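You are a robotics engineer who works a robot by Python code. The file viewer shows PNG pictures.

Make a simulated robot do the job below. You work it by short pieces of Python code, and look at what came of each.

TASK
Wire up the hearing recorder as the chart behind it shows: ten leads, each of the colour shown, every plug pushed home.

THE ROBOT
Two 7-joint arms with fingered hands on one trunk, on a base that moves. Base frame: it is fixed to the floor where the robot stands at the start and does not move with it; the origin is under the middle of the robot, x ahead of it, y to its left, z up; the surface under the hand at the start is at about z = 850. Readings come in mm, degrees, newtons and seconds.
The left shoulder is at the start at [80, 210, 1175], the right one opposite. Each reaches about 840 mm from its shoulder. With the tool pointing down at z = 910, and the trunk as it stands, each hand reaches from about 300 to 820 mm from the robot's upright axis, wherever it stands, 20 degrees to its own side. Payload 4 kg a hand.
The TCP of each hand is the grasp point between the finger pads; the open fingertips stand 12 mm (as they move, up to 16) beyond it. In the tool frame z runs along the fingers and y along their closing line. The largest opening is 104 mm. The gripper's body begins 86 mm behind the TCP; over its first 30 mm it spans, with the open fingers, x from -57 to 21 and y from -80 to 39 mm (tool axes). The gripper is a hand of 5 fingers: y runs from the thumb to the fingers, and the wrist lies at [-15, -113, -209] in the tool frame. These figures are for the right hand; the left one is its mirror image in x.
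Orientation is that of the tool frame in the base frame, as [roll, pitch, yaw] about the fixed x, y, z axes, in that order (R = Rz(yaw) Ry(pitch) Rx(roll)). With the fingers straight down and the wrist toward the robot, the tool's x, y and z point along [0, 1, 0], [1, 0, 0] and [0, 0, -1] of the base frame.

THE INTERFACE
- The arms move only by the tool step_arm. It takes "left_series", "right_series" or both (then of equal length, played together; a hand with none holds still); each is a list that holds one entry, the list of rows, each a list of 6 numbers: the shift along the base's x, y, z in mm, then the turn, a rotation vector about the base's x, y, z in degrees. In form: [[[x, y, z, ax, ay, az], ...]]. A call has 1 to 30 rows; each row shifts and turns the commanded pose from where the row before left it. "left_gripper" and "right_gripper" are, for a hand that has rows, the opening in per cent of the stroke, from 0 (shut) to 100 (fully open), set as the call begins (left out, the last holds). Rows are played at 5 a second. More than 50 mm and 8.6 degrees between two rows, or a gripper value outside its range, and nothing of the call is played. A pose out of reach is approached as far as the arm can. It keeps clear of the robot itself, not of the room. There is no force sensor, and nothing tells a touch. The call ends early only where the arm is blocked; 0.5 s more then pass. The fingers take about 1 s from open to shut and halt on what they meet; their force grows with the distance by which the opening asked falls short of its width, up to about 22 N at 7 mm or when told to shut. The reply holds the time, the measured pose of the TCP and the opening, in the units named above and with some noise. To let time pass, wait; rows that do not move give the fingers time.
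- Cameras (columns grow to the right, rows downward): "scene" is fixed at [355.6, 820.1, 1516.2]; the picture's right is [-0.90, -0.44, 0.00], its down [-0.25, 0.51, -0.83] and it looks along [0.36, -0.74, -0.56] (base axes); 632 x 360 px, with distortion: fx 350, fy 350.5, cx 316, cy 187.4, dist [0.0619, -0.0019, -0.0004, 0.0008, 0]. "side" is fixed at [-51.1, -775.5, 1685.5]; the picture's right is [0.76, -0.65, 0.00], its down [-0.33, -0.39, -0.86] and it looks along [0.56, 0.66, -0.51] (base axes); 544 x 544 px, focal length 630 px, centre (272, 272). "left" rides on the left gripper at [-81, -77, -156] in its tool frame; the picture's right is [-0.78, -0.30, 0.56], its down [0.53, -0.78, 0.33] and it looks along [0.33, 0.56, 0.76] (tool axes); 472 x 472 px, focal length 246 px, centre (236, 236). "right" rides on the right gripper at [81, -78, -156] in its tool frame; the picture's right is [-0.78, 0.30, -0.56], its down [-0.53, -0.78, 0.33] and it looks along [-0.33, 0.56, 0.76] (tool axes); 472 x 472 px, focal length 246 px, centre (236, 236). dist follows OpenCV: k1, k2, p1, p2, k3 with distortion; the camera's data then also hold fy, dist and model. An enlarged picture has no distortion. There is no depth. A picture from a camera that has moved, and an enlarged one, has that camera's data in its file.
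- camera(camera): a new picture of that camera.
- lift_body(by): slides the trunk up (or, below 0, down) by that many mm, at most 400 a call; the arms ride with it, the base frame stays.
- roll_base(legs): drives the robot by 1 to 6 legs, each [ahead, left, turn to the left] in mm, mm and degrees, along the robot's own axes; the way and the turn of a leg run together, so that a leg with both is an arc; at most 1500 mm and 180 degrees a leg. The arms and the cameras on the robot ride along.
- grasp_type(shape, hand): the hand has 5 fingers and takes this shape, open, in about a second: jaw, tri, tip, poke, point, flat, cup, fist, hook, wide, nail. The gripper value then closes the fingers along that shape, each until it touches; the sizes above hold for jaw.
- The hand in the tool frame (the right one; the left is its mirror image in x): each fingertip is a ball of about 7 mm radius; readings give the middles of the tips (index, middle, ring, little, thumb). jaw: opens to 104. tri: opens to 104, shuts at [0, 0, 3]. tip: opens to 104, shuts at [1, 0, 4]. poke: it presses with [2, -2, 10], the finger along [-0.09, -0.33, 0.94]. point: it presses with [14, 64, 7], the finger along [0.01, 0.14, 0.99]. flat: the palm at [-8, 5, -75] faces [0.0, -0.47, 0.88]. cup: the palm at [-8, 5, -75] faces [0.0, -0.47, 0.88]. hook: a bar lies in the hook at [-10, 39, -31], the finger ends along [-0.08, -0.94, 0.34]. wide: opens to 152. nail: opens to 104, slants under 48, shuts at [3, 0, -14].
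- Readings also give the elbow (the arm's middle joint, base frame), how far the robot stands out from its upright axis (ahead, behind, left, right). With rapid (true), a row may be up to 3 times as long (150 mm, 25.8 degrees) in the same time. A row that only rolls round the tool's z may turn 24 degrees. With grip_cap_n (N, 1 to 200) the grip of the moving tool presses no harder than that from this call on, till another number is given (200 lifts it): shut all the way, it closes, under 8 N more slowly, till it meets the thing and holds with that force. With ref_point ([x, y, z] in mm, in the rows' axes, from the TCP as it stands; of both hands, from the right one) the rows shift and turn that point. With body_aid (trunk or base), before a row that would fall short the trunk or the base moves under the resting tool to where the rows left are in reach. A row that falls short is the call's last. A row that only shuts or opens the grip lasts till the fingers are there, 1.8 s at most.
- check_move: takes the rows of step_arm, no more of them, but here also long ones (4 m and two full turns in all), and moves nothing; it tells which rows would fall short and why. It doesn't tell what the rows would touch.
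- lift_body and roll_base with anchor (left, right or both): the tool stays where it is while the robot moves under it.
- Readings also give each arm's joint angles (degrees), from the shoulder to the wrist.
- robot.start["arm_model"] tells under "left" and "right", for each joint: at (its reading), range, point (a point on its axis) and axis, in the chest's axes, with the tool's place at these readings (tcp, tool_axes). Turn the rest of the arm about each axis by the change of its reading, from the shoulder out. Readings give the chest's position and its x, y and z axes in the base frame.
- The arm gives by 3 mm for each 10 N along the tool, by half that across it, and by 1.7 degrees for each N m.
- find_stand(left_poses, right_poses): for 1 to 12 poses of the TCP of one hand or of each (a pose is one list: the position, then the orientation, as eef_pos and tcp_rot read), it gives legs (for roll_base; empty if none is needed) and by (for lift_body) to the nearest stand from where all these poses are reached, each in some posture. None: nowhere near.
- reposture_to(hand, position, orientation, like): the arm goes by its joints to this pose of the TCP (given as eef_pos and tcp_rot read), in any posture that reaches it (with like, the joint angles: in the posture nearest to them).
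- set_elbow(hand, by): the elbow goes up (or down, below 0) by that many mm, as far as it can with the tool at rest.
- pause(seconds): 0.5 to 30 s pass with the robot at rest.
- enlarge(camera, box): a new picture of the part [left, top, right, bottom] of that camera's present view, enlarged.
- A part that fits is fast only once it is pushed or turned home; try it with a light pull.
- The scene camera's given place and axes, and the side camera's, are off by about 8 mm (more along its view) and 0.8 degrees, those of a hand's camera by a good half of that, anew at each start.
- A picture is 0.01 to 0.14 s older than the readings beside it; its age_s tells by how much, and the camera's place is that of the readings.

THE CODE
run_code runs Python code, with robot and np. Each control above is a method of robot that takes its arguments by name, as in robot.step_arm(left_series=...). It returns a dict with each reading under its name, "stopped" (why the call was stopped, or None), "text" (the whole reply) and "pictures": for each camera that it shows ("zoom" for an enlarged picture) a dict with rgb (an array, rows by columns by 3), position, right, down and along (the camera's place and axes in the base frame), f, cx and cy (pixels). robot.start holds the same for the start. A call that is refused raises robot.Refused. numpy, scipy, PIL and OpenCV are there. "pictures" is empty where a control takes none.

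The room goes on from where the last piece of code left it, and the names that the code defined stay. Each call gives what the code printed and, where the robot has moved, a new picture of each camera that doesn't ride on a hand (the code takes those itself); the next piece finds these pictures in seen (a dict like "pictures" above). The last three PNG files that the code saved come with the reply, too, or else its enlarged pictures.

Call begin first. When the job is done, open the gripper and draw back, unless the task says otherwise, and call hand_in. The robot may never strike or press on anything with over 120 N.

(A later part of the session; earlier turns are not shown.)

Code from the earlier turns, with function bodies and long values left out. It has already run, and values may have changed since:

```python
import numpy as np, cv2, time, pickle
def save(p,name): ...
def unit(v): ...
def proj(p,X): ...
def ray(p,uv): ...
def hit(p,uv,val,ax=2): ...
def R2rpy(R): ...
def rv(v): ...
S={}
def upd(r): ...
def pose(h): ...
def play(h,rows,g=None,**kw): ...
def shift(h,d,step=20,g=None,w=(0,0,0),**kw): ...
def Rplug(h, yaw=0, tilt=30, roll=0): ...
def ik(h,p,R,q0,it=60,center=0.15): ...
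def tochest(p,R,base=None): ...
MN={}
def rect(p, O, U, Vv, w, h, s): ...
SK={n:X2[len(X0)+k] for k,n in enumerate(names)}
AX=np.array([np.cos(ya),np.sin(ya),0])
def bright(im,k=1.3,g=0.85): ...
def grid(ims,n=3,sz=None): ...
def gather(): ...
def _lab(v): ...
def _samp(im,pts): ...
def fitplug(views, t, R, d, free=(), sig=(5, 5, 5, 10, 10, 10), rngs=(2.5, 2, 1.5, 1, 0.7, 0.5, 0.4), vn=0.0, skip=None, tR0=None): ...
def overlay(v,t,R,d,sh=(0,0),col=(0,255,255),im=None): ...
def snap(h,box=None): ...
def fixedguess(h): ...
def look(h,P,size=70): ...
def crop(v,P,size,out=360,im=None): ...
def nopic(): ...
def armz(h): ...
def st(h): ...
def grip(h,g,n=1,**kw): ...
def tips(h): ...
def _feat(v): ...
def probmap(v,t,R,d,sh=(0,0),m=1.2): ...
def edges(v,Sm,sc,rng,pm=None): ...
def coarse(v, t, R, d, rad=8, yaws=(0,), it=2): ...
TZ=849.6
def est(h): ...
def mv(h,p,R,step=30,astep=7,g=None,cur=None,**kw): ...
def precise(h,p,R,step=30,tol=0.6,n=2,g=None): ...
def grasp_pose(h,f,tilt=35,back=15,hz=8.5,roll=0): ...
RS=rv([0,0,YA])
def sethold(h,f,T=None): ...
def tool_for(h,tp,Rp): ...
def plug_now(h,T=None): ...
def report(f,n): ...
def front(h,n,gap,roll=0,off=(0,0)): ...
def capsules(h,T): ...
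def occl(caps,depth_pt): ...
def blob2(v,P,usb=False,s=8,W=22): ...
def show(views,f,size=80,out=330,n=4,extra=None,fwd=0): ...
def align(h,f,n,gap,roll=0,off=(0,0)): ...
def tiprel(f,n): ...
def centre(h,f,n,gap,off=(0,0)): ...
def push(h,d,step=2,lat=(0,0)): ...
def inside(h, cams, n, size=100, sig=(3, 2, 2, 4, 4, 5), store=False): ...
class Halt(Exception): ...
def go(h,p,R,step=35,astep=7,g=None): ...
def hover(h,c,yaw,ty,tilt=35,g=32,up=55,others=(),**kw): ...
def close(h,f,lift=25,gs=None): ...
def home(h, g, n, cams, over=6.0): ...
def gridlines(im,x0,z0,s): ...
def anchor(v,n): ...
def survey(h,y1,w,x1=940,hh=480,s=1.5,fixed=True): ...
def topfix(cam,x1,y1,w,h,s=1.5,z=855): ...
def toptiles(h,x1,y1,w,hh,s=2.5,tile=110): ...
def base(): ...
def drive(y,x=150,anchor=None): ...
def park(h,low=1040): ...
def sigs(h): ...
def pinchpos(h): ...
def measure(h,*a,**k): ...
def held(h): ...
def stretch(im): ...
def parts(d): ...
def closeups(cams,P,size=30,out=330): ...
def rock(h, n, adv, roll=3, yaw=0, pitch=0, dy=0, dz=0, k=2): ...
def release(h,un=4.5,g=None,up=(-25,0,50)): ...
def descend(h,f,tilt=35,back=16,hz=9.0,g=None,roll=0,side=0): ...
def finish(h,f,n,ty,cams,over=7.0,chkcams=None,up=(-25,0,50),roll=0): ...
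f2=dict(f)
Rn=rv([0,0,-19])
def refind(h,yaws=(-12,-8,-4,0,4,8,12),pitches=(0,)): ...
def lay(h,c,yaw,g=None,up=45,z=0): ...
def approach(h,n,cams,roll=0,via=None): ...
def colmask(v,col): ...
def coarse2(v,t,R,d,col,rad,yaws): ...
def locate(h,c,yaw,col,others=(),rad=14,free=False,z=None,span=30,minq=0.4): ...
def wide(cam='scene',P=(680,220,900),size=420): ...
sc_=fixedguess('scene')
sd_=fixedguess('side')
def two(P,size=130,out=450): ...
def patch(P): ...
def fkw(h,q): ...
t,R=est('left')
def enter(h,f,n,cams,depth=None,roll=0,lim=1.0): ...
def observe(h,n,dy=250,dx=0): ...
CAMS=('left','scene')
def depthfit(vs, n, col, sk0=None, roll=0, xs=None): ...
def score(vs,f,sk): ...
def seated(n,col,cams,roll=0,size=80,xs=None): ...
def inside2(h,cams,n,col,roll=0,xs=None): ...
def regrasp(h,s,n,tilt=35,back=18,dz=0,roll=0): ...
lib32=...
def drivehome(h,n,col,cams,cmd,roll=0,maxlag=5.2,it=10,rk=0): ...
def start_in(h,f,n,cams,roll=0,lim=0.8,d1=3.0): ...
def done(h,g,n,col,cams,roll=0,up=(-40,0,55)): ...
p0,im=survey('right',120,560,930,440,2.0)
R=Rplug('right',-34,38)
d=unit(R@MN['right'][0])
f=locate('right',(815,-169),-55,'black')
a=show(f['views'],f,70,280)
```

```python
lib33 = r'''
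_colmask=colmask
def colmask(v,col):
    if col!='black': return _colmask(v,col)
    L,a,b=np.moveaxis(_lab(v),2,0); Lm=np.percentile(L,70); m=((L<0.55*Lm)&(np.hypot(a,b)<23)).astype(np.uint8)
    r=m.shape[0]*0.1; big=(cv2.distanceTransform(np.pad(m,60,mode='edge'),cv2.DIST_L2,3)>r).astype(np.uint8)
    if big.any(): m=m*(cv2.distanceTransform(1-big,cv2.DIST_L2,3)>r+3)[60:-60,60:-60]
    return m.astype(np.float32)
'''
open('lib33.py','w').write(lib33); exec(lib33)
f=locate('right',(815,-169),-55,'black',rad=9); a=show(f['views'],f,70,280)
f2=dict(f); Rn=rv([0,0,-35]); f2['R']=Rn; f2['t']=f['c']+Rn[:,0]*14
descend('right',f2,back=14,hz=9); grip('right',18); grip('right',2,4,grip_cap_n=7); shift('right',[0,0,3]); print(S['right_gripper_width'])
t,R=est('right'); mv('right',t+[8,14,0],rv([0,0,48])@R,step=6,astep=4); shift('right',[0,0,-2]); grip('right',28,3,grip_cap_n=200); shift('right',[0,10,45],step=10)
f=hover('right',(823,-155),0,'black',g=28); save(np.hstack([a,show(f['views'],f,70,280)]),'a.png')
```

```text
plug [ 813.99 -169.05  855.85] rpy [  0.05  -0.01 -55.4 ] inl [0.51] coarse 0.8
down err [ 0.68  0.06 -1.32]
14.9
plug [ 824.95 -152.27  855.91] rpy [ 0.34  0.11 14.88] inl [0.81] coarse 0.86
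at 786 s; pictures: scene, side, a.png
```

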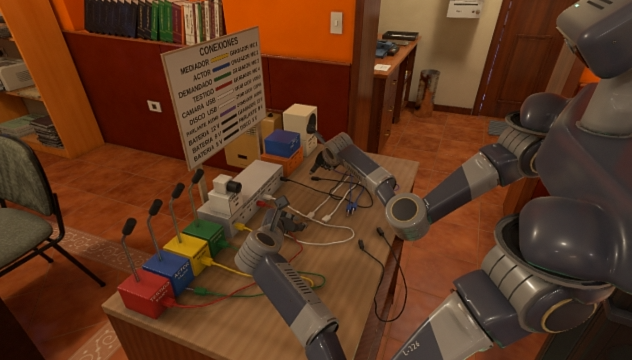

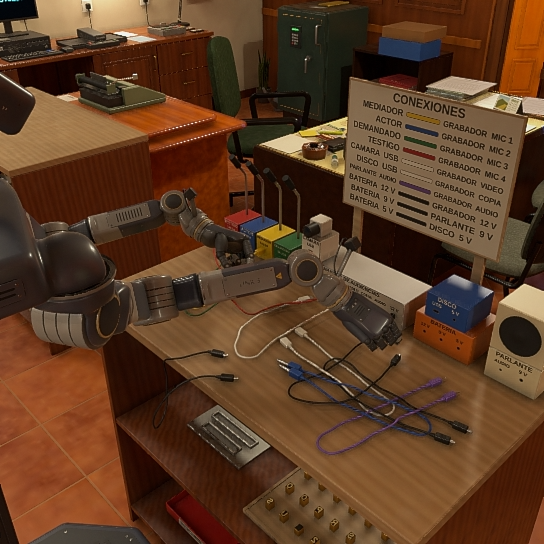

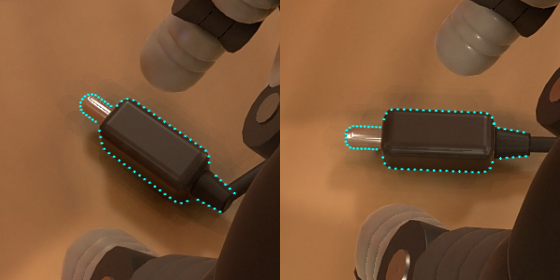

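```python
nopic(); n='b12'; descend('right',f,back=16,hz=8.6); close('right',f,28); f0=refind('right',yaws=(-4,0,4)); print(pinchpos('right')); observe('left',n,dy=290)
f=approach('right',n,CAMS); cmd=start_in('right',f,n,CAMS); g=inside2('right',CAMS,n,'black'); save(show(g['views'],g,55,280),'a.png')
```

```text
down err [ 1.68  0.48 -1.61]
width 16.0 15.7 [ 1.3 11.5  3.9] [  0.8 -11.6   2.4]
refind [ 0.41 -0.09  0.1 ] [0.86 0.58 1.68] [0.61]
[-18.54  -0.13   3.1 ]
left [701.5 143.  960.2] q [27, 56, -65, 71, 100, -52, 14] elbow [436, 540, 994] armz 144 w 17.9
refind [ 0.17 -0.37  0.08] [ 0.64 -0.42 -2.64] [0.5]
moved in hand [ 0.15 -0.28 -0.6 ] [ 0.47  0.08 -0.24] inl [0.52, 0.33, 0.29] sd [0.16 0.22 0.23 1.89 0.47 0.46] anch [[1.2, -0.3], [0.6, -0.2], None]
  tip rel [-8.11  1.4  -1.4 ] face rel [-17.31   1.47  -1.37] rpy rel [ 0.65  0.17 -0.45]
  pinch in plug [-18.83  -0.36   3.74]
moved in hand [-0.46  0.35 -0.16] [0.2  0.27 1.89] inl [0.51, 0.34, 0.33] sd [0.16 0.22 0.21 1.88 0.43 0.44] anch [[0.4, -1.2], [0.7, -0.1], None]
  tip rel [-5.25  0.75 -0.62] face rel [-14.44   0.44  -0.58] rpy rel [0.31 0.26 1.95]
  pinch in plug [-18.4   -0.1    3.82]
right [ 889.  -148.9  887. ] q [-20, 65, 65, 49, -83, -45, 86] elbow [474, 97, 1035] armz 185 w 14.5
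moved in hand [ 0.06  0.08 -0.02] [ 0.2  -0.16  0.17] inl [0.48, 0.41, 0.26] sd [0.16 0.23 0.21 1.76 0.43 0.47] anch [[0.5, -0.6], [0.6, -0.3], None]
  tip rel [-2.3  -0.13  0.4 ] face rel [-11.49  -0.46   0.41] rpy rel [0.53 0.08 2.08]
  pinch in plug [-18.45  -0.1    3.89]
moved in hand [-0.23 -0.08 -0.85] [0.15 1.58 1.95] inl [0.36, 0.3, 0.09] w 13.8 hand says face [-7.61 -1.24  1.42]
  tip rel [ 1.33 -0.66  0.3 ] face rel [-7.84 -1.32  0.57] rpy rel [0.73 1.65 4.06]
face [-7.75 -1.27  0.32] rpy [0.8  2.2  3.96] hand [-7.61 -1.24  1.42] inl [0.28, 0.25, 0.09] w 13.8
at 803 s; pictures: scene, side, a.png
```

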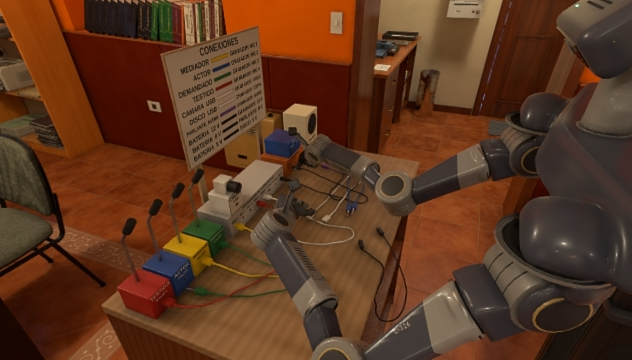

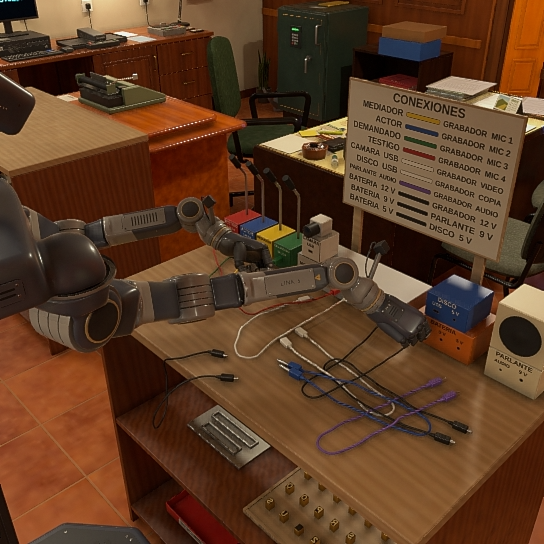

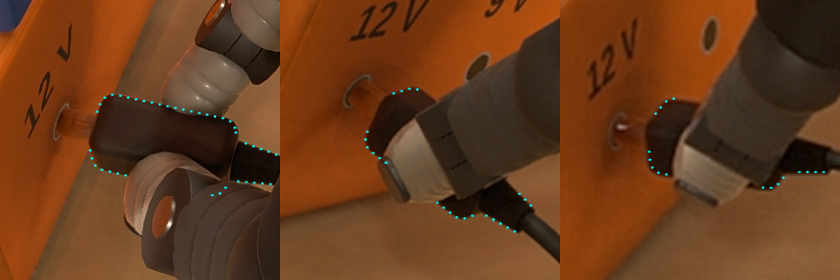

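```python
g=drivehome('right',n,'black',CAMS,cmd); s=done('right',g,n,'black',('right','left','scene'))
```

```text
face [-7.75 -1.27  0.31] rpy [0.61 2.2  4.  ] hand [-7.61 -1.24  1.42] inl [0.28, 0.26, 0.1] w 13.8
face [-5.73 -0.27  0.06] rpy [-0.14  2.12  2.97] hand [-5.11 -0.25 -0.71] inl [0.32, 0.23, 0.14] w 12.5
face [-3.7  -0.85 -0.41] rpy [ 2.15 -0.14  2.98] hand [-3.5  -0.29 -0.21] inl [0.28, 0.2, 0.2] w 12.5
face [ 0.08  0.06 -0.27] rpy [ 3.59  0.44 -1.09] hand [ 0.1   1.6  -0.43] inl [0.32, 0.25, 0.15] w 12.6
face [-0.28  0.    0.  ] rpy [ 3.78  0.6  -0.23] hand [ 0.59  1.07 -0.41] inl [0.3, 0.24, 0.17] w 12.7
lag 4.7
b12 face rel [ 0.24 -0.43 -0.08] rpy [-0.59  0.06  0.29] inl [0.39, 0.65, 0.6]
at 818 s; pictures: scene, side, a.png
```

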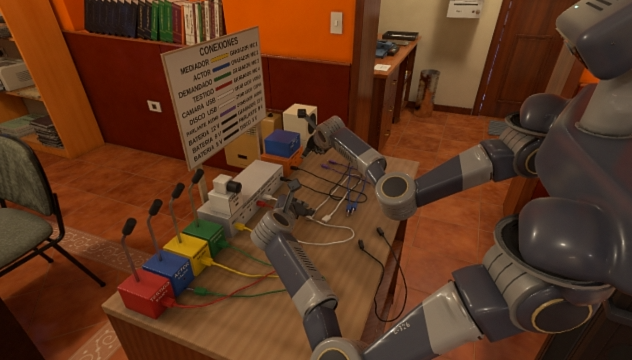

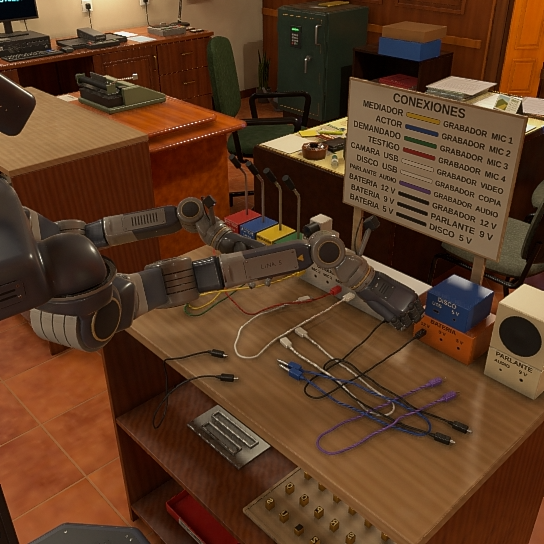

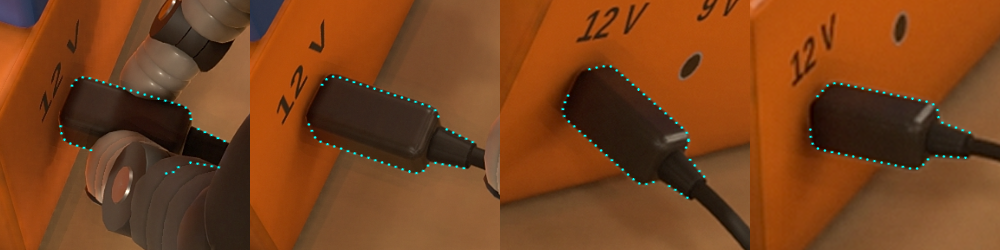

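```python
for nm,uv in dict(wallcorner=(508,234),wall2=(545,245),heater=(318,135),deskleg=(378,135),rightwall=(362,150)).items(): print(nm,hit(sc_,uv,0))
go('right',[620,-250,1100],Rplug('right',-10,35)); upd(robot.pause(seconds=0.5)); st('right')
v=snap('right'); v2=snap('scene',[380,60,632,204+60])
im=bright(rect(v,np.array([1400,0,0.]),[0,-1,0],[-1,0,0],600,600,0.3)); im2=bright(rect(fixedguess('scene'),np.array([1400,400,0.]),[0,-1,0],[-1,0,0],720,660,0.3))
save(grid([im,im2]),'a.png'); print(S['stands out'])
```

```text
wallcorner [  -12.34 -1313.97     0.  ]
wall2 [ -215.04 -1298.52     0.  ]
heater [ 1761.79 -2172.34     0.  ]
deskleg [ 1203.52 -2434.97     0.  ]
rightwall [ 1240.83 -2047.62     0.  ]
right [ 621.3 -249.7 1098.8] q [-30, 83, 64, 110, -78, -70, 33] elbow [477, 152, 1125] armz 275 w 20.7
[628.0, 270.0, 414.0, 491.0]
at 821 s; pictures: scene, side, a.png
```

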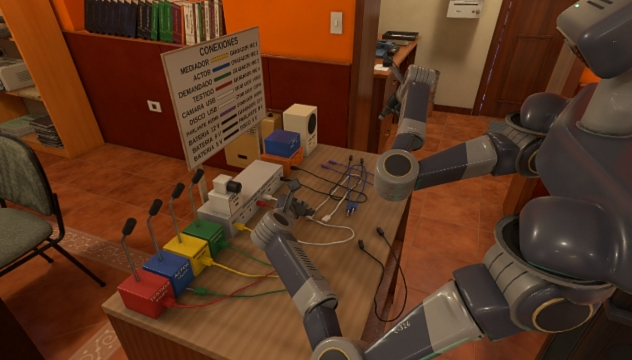

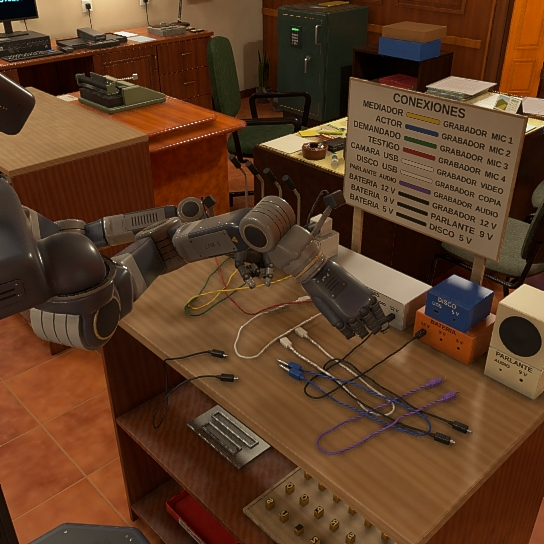

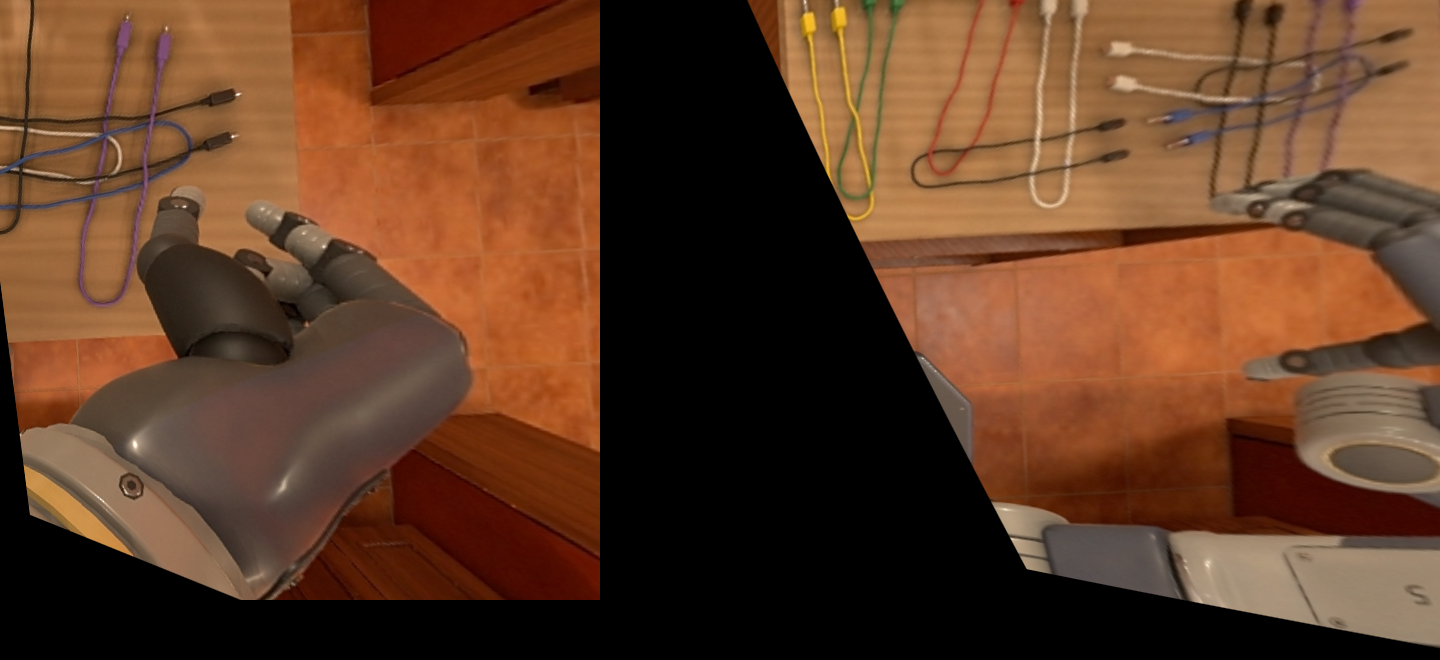

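```python
nopic(); go('left',[640,330,1040],Rplug('left',-80,40)); park('left')
f=hover('right',(818,-292),-9,'purple',g=28); descend('right',f,back=15,hz=8.8); close('right',f,40); f0=refind('right',yaws=(-4,0,4)); print(pinchpos('right'))
go('right',[700,-270,1020],Rplug('right',20,35),step=15,astep=5); held('right'); drive(200,x=70); st('right')
go('right',[585,-170,1050],Rplug('right',70,35),step=15,astep=5); go('right',[575,-70,940],Rplug('right',90,35),step=15,astep=5); held('right'); st('right')
save(np.hstack([topfix('scene',800,150,560,330,1.1),topfix('side',800,150,560,330,1.1)]),'a.png')
```

```text
left [ 596.1  668.5 1019.7] q [98, 74, -69, 106, 66, -72, 54] elbow [169, 690, 1079] armz 347 w 18.9
plug [ 816.78 -291.74  855.58] rpy [-0.11  0.04 -9.31] inl [0.84] coarse 0.79
down err [-0.17  0.19 -0.32]
width 15.0 14.9 [ 0.7 10.4  3. ] [  0.3 -12.3   2.2]
refind [ 0.43  1.51 -0.16] [-0.37  0.24  1.59] [0.57]
[-15.49  -1.3    3.24]
base [ 72.6 200.   -0. ]
right [ 623.2 -267.4 1020. ] q [-13, 75, 74, 98, -41, -73, 2] elbow [429, 79, 1089] armz 239 w 14.9
right [573.1 -69.7 939. ] q [-16, 66, 83, 97, -18, -114, -49] elbow [409, 88, 1050] armz 213 w 14.9
at 847 s; pictures: scene, side, a.png
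```

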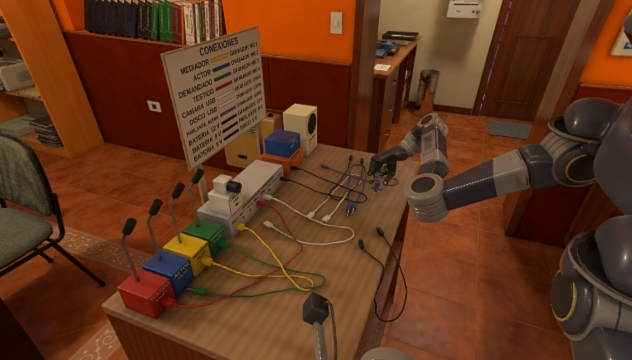

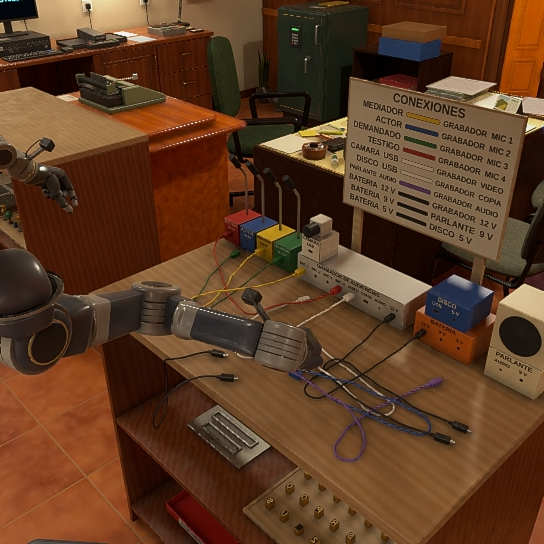

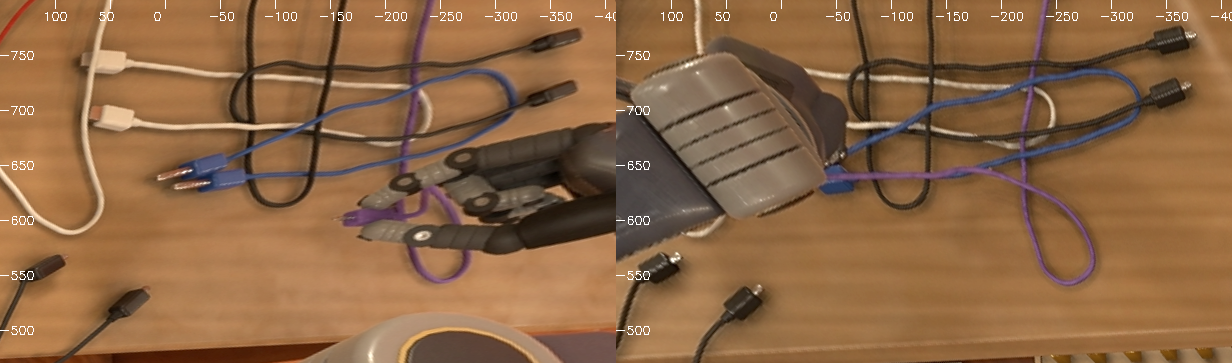

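```python
nopic(); refind('right',yaws=(-8,-4,0,4,8)); lay('right',(548,-45),95,up=70)
go('right',[640,-130,990],Rplug('right',80,15)); upd(robot.pause(seconds=0.8)); st('right')
save(toptiles('right',740,60,220,220,3.5),'a.png')
```

```text
refind [ 0.2  -0.03 -0.17] [-0.25  0.55 -0.23] [0.59]
right [ 642.7 -131.2  991.7] q [-17, 78, 73, 88, -38, -95, -45] elbow [424, 93, 1100] armz 250 w 24.1
at 856 s; pictures: scene, side, a.png
```

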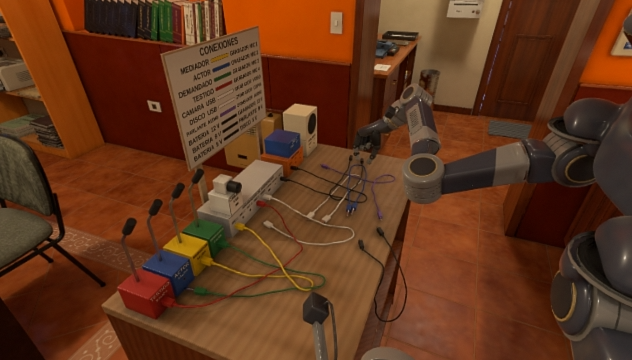

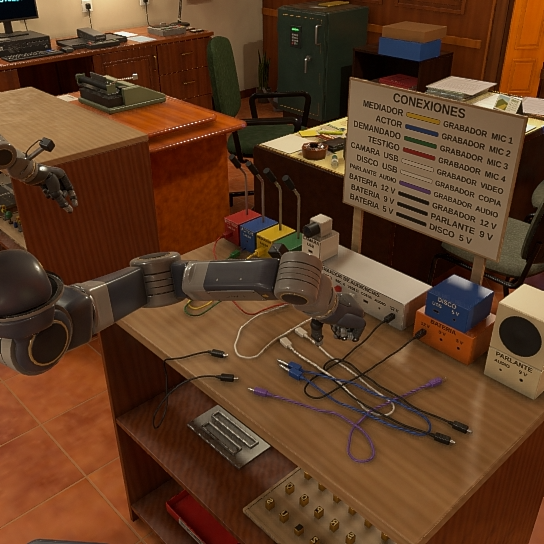

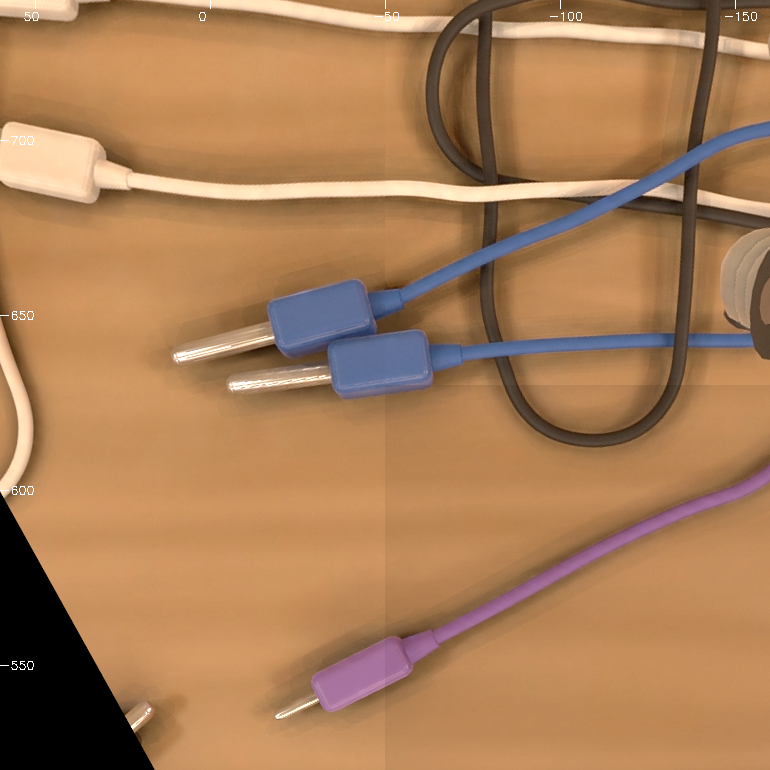

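```python
nopic(); fb=locate('right',(649,-32),104,'blue',rad=5,span=6,minq=0.3)
descend('right',fb,back=-24,hz=9.3,g=20); grip('right',0,4,grip_cap_n=10); print(S['right_gripper_width']); shift('right',[0,0,2]); shift('right',[22,32,0],step=6); shift('right',[0,0,-1]); grip('right',20,3,grip_cap_n=200); shift('right',[0,0,40],step=10)
f=hover('right',(661,1),85,'blue',g=28); save(show(f['views'],f,130,400),'a.png'); st('right')
```

```text
plug [647.76 -32.86 856.99] rpy [ -0.18   0.15 104.43] inl [0.82] coarse 0.91
down err [0.04 0.48 0.75]
0.1
plug [659.54 -12.28 856.99] rpy [-0.01 -0.07 52.54] inl [0.1] coarse 0.11
Traceback (most recent call last):
  File "code111", line 4, in <module>
    f=hover('right',(661,1),85,'blue',g=28); save(show(f['views'],f,130,400),'a.png'); st('right')
Halt: poor fit
at 870 s; pictures: scene, side, a.png
```

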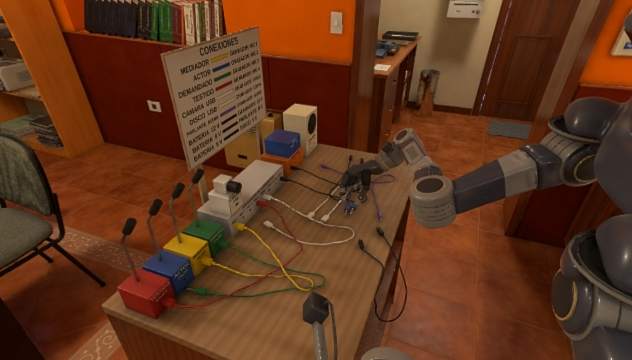

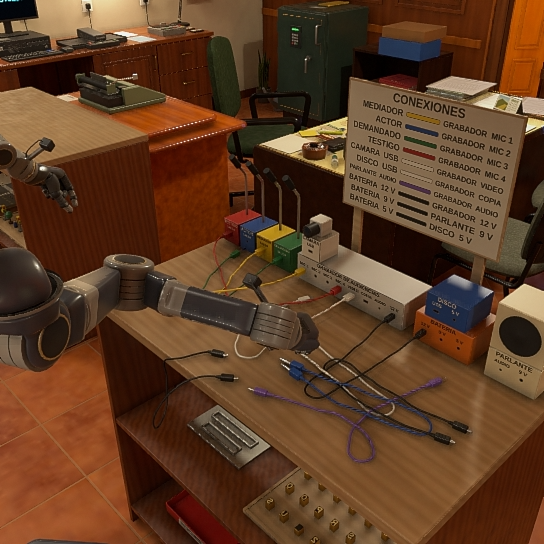

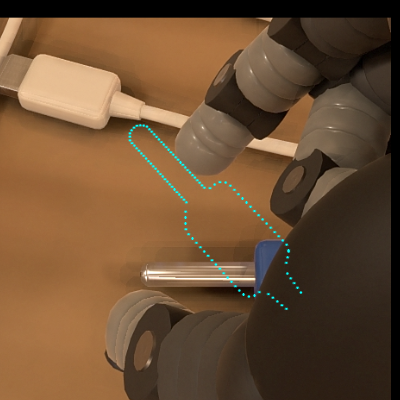

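```python
nopic(); f=hover('right',(648,-33),100,'blue',g=28,rad=6,span=12); 
save(np.hstack([show(f['views'],f,110,400),bright(rect(f['views'][0],np.array([690,20,857.]),[0,-1,0],[-1,0,0],400,400,4))]),'a.png')
```

```text
plug [653.74 -33.19 857.02] rpy [ -0.09   0.17 102.49] inl [0.8] coarse 0.92
at 872 s; pictures: scene, side, a.png
```

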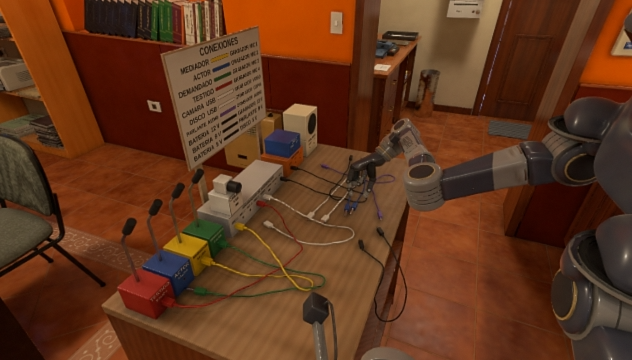

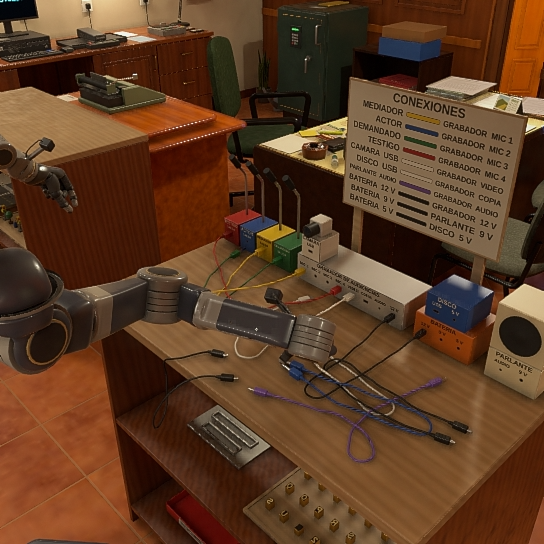

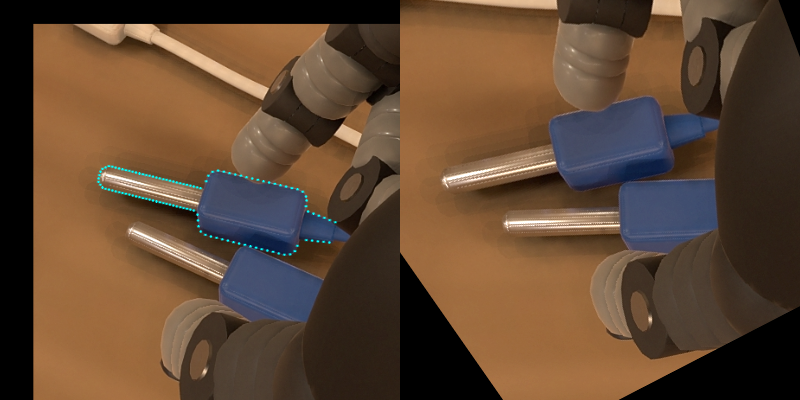

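```python
nopic(); grip('right',24,2); R=Rplug('right',100,35); th=tips('right')[1]; print(th)
def thumb_to(x,y,z,step=6): return mv('right',np.array([x,y,TZ+z])-R@th,R,step=step)
thumb_to(635,12,35,15); thumb_to(635,12,11); thumb_to(640,-12,11,4); thumb_to(636,-30,11,4); thumb_to(622,-32,11,4); thumb_to(628,-30,40,8)
f=hover('right',(654,-33),100,'blue',g=28,rad=14,span=30); save(show(f['views'],f,110,360),'a.png')
```

```text
[  0.3 -21.9   3. ]
plug [649.55 -36.29 857.01] rpy [ -0.17   0.21 106.71] inl [0.84] coarse 0.97
at 882 s; pictures: scene, side, a.png
```

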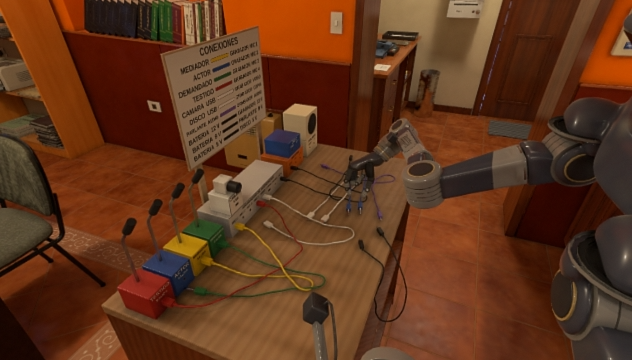

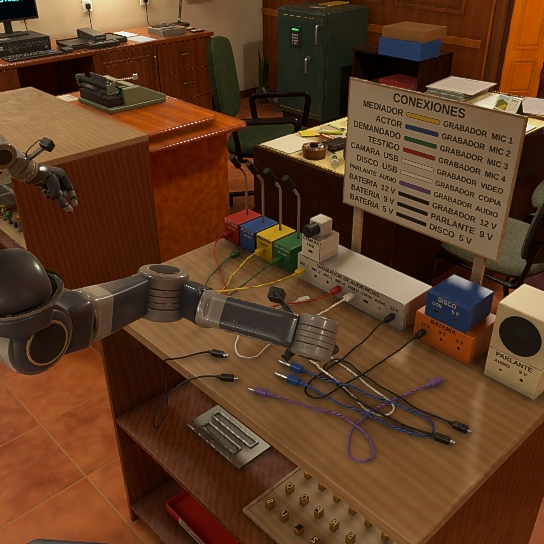

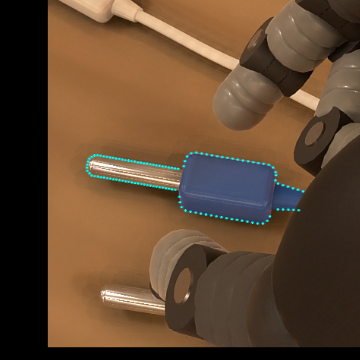

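```python
nopic(); descend('right',f,back=15,hz=9); close('right',f,50); f0=refind('right',yaws=(-4,0,4)); print(pinchpos('right'))
go('right',[640,-70,1010],Rplug('right',70,35),step=15,astep=5); held('right'); drive(60,x=110)
go('right',[690,-330,1130],Rplug('right',50,35),step=15,astep=5); held('right'); st('right')
P=np.array([700,-300,890.]); a=two(P,300,330)
go('right',[700,-420,1190],Rplug('right',40,40),step=10,astep=5); upd(robot.pause(seconds=0.5)); held('right')
save(np.hstack([a,two(P,300,330)]),'a.png')
```

```text
down err [ 0.21  0.53 -0.64]
width 16.7 17.0 [ 0.9 13.1  3. ] [  0.8 -12.7   2.2]
refind [-0.16 -0.08 -0.33] [-0.29  3.56  1.07] [0.72]
[-15.41  -0.11   1.11]
base [109.1  64.6   0.1]
right [ 689.3 -330.5 1131.4] q [-9, 93, 69, 87, -45, -94, -16] elbow [482, -82, 1188] armz 338 w 15.7
at 901 s; pictures: scene, side, a.png
```

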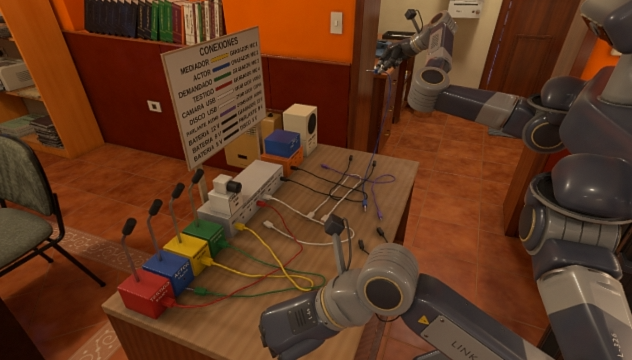

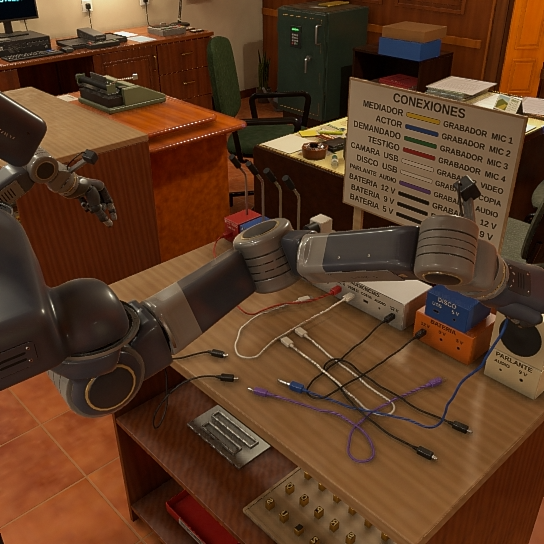

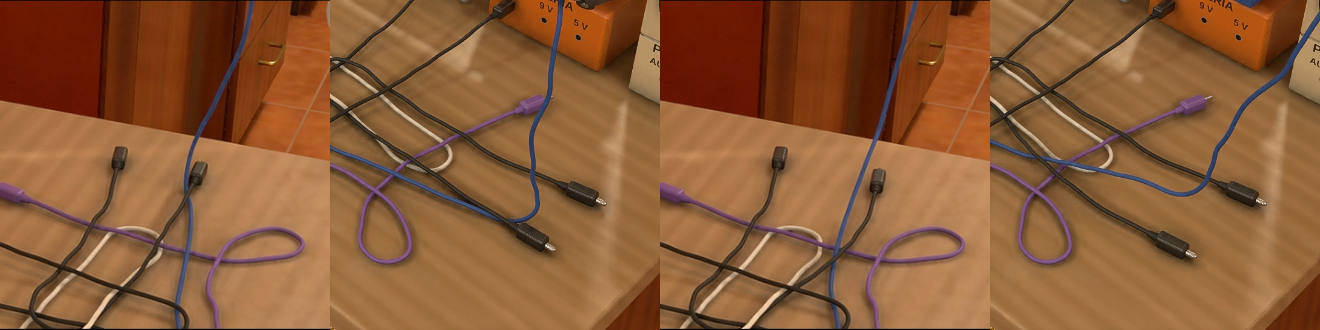

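```python
P=np.array([660,-200,860.]); save(two(P,170,520),'a.png')
```

```text
at 901 s; pictures: a.png
```

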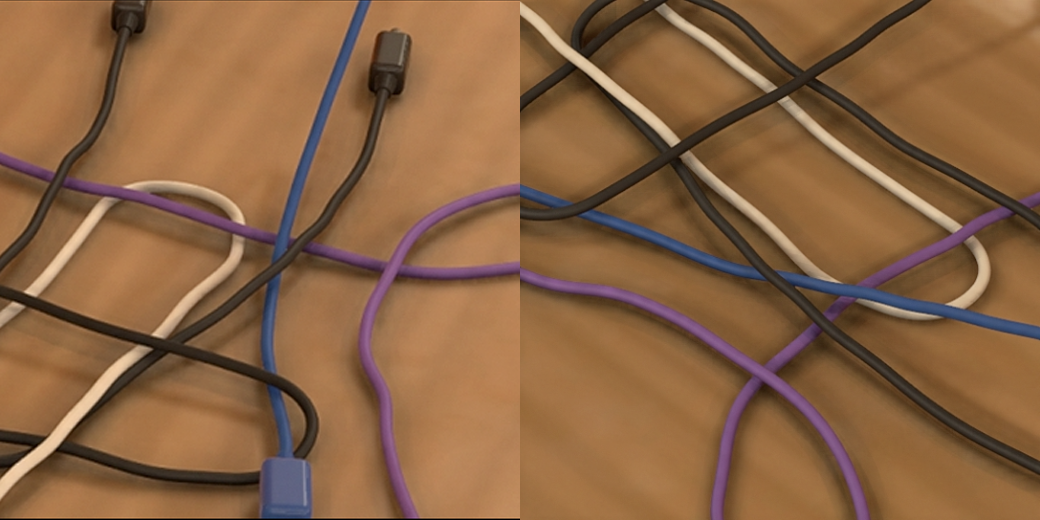

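```python
ims=[]; P=np.array([660,-220,890.])
for k in range(4):
    upd(robot.lift_body(by=60)); upd(robot.pause(seconds=0.5)); held('right'); ims.append(crop(look('side',P,330),P,330,330))
save(grid(ims,4),'a.png'); st('right')
```

```text
right [ 699.5 -419.3 1429.4] q [4, 102, 70, 73, -48, -89, -7] elbow [483, -150, 1472] armz 622 w 15.8
at 909 s; pictures: scene, side, a.png
```

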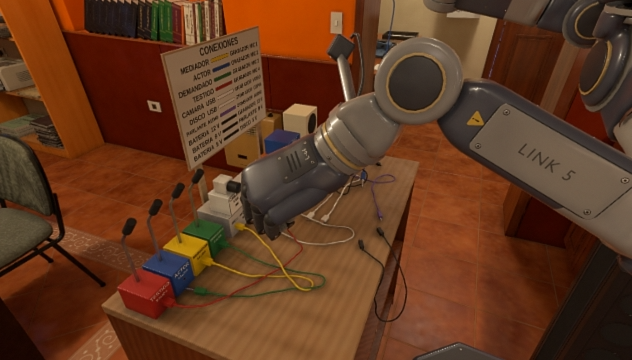

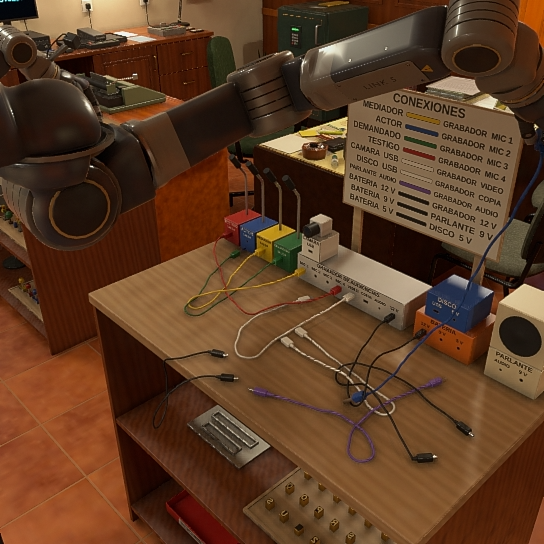

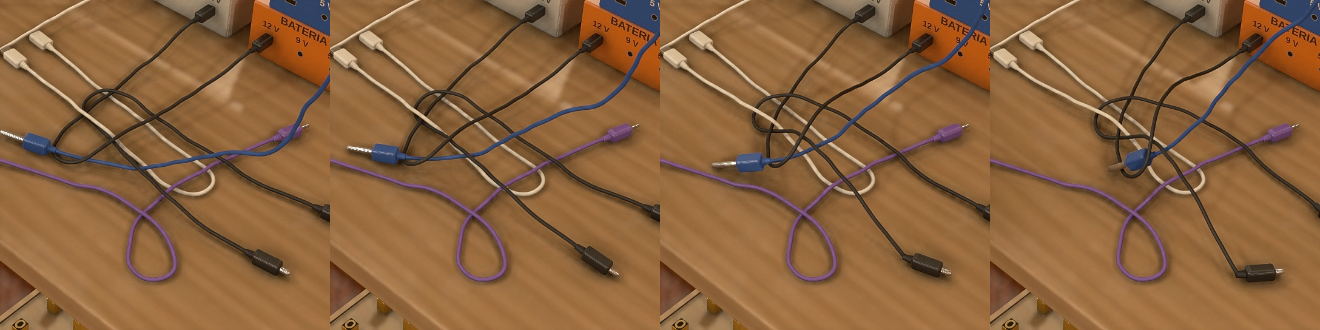

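```python
ims=[]; P=np.array([660,-220,920.])
for k in range(4):
    shift('right',[0,0,30],step=6); upd(robot.pause(seconds=0.5)); held('right'); ims.append(crop(look('side',P,300),P,300,330))
save(grid(ims,4),'a.png'); st('right')
```

```text
right [ 700.9 -420.6 1550.2] q [12, 114, 63, 55, -50, -94, 6] elbow [462, -186, 1531] armz 681 w 13.3
at 919 s; pictures: scene, side, a.png
```

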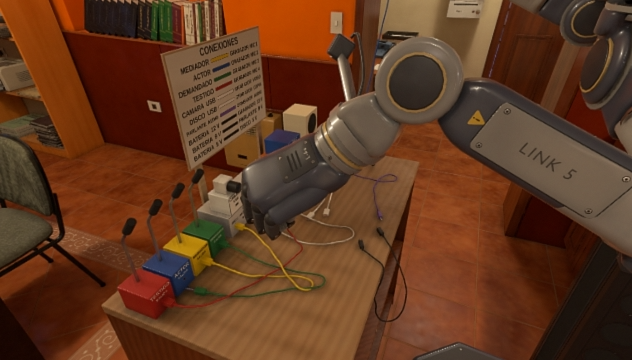

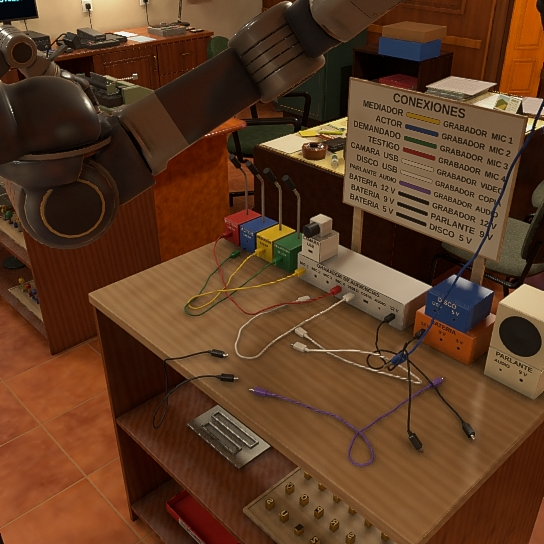

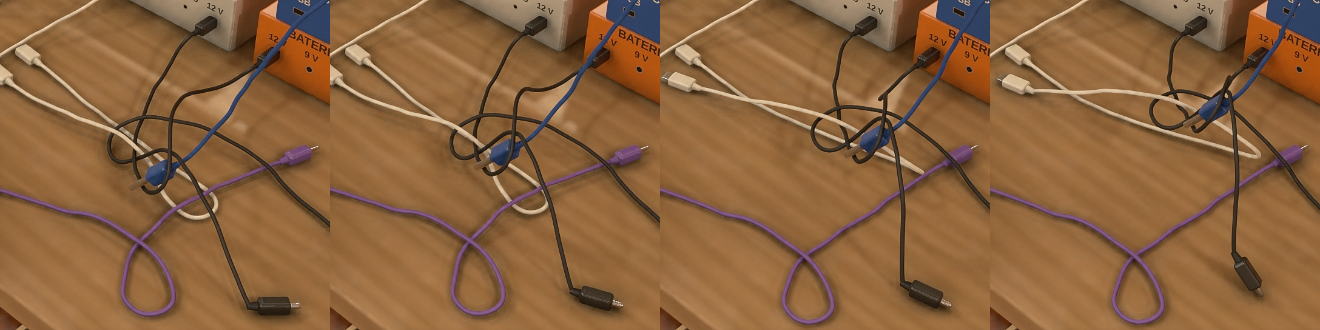

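```python
go('left',[560,620,1120],Rplug('left',-45,25))
o,d=ray(sd_,(399,358)); 
for z in(940,980,1020): P=o+d*(z-o[2])/d[2]; print(P,proj(sc_,P))
P=o+d*(985-o[2])/d[2]; save(two(P,200,520),'a.png')
```

```text
[ 746.17 -215.48  940.  ] [[342.64 154.89]]
[ 703.61 -245.77  980.  ] [[357.49 143.63]]
[ 661.06 -276.06 1020.  ] [[372.75 132.05]]
at 921 s; pictures: scene, side, a.png
```

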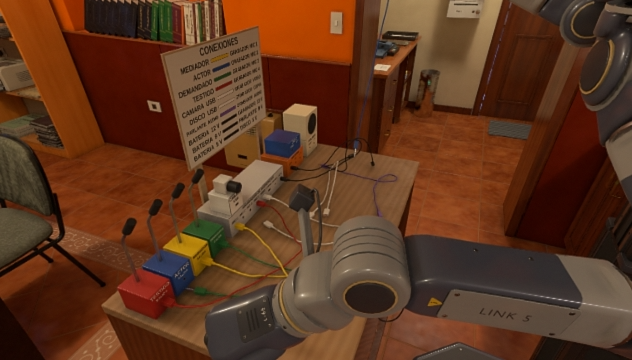

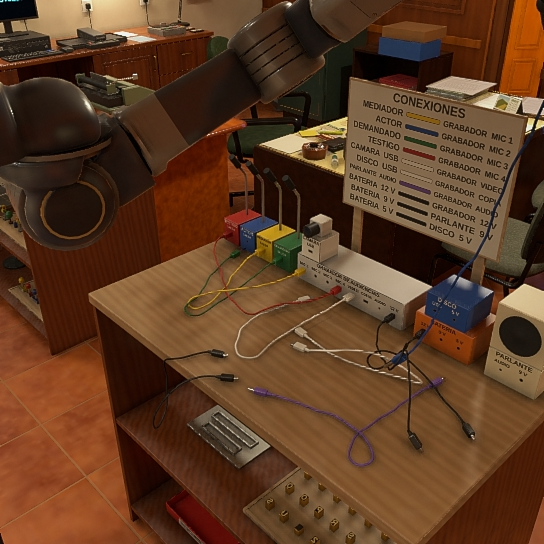

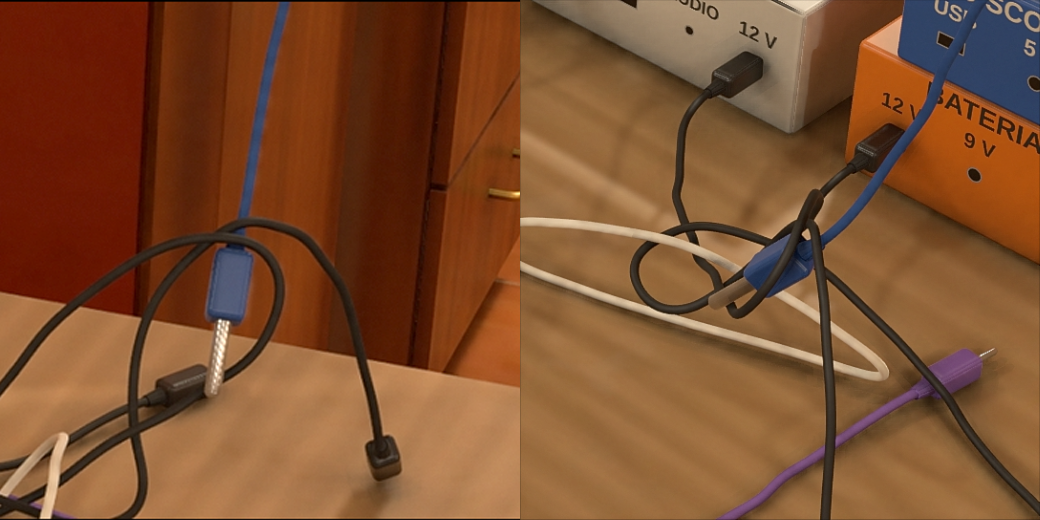

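```python
ims=[]
for k in range(2):
    play('right',[[0,0,-25,0,0,0],[0,0,35,0,0,0],[0,0,-25,0,0,0],[0,0,35,0,0,0],[0,0,-20,0,0,0],[0,0,20,0,0,0]]); upd(robot.pause(seconds=1.5)); held('right'); print(pose('right')[0])
    ims.append(two(P+[0,0,-20],300,300))
save(np.hstack(ims),'a.png')
```

```text
[ 700.6 -418.6 1569.7]
[ 699.  -419.2 1590.5]
at 929 s; pictures: scene, side, a.png
```

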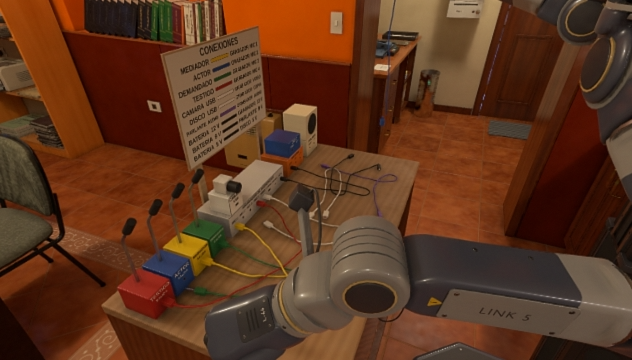

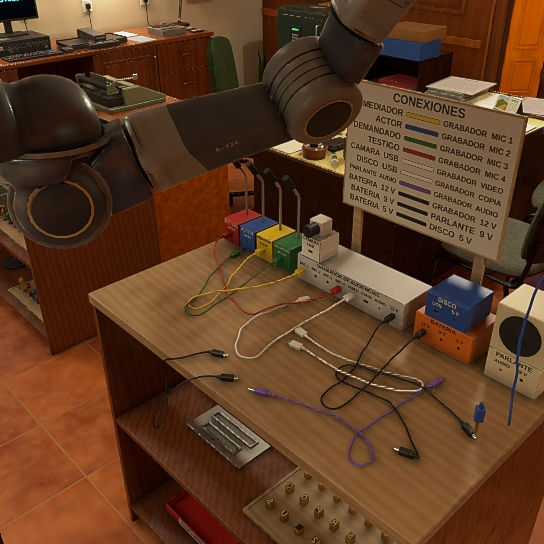

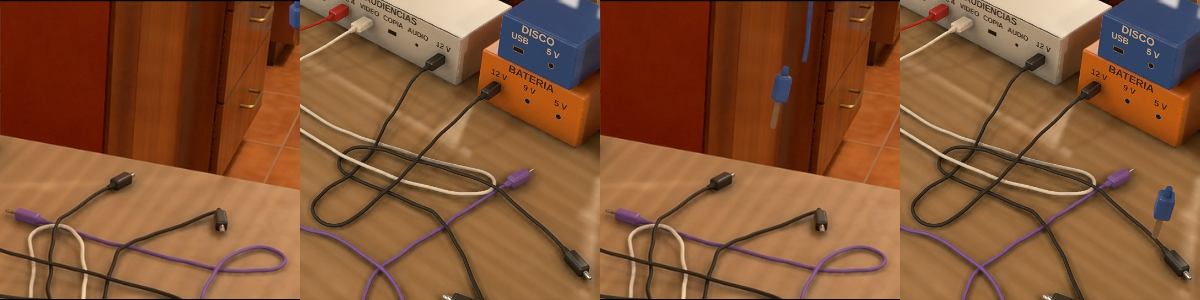

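```python
nopic(); upd(robot.pause(seconds=12)); held('right')
go('right',[680,-100,1600],Rplug('right',75,40),step=10,astep=3); held('right'); st('right')
b=base(); go('left',[b[0]+430,b[1]+480,1250],Rplug('left',-45,25))
drive(450,x=130); go('right',[715,450,1595],Rplug('right',85,40),step=6,astep=3); held('right'); st('right'); st('left')
upd(robot.pause(seconds=25))
ims=[]; P=np.array([720,450,930.])
for k in range(3):
    upd(robot.pause(seconds=0.5)); ims.append(crop(look('side',P,350),P,350,280))
ims.append(crop(look('scene',P,350),P,350,280)); save(grid(ims,4),'a.png')
```

```text
right [ 680.9 -101.  1600.1] q [18, 102, -9, 65, 44, -113, 51] elbow [469, -242, 1460] armz 610 w 14.5
base [129.4 451.   -0.1]
right [ 715.7  450.8 1594.3] q [3, 105, -24, 57, 50, -100, 58] elbow [501, 215, 1477] armz 627 w 13.9
left [ 560.7  930.3 1248.9] q [102, 71, -70, 106, 66, -71, 51] elbow [132, 929, 1309] armz 999 w 19.0
at 991 s; pictures: scene, side, a.png
```

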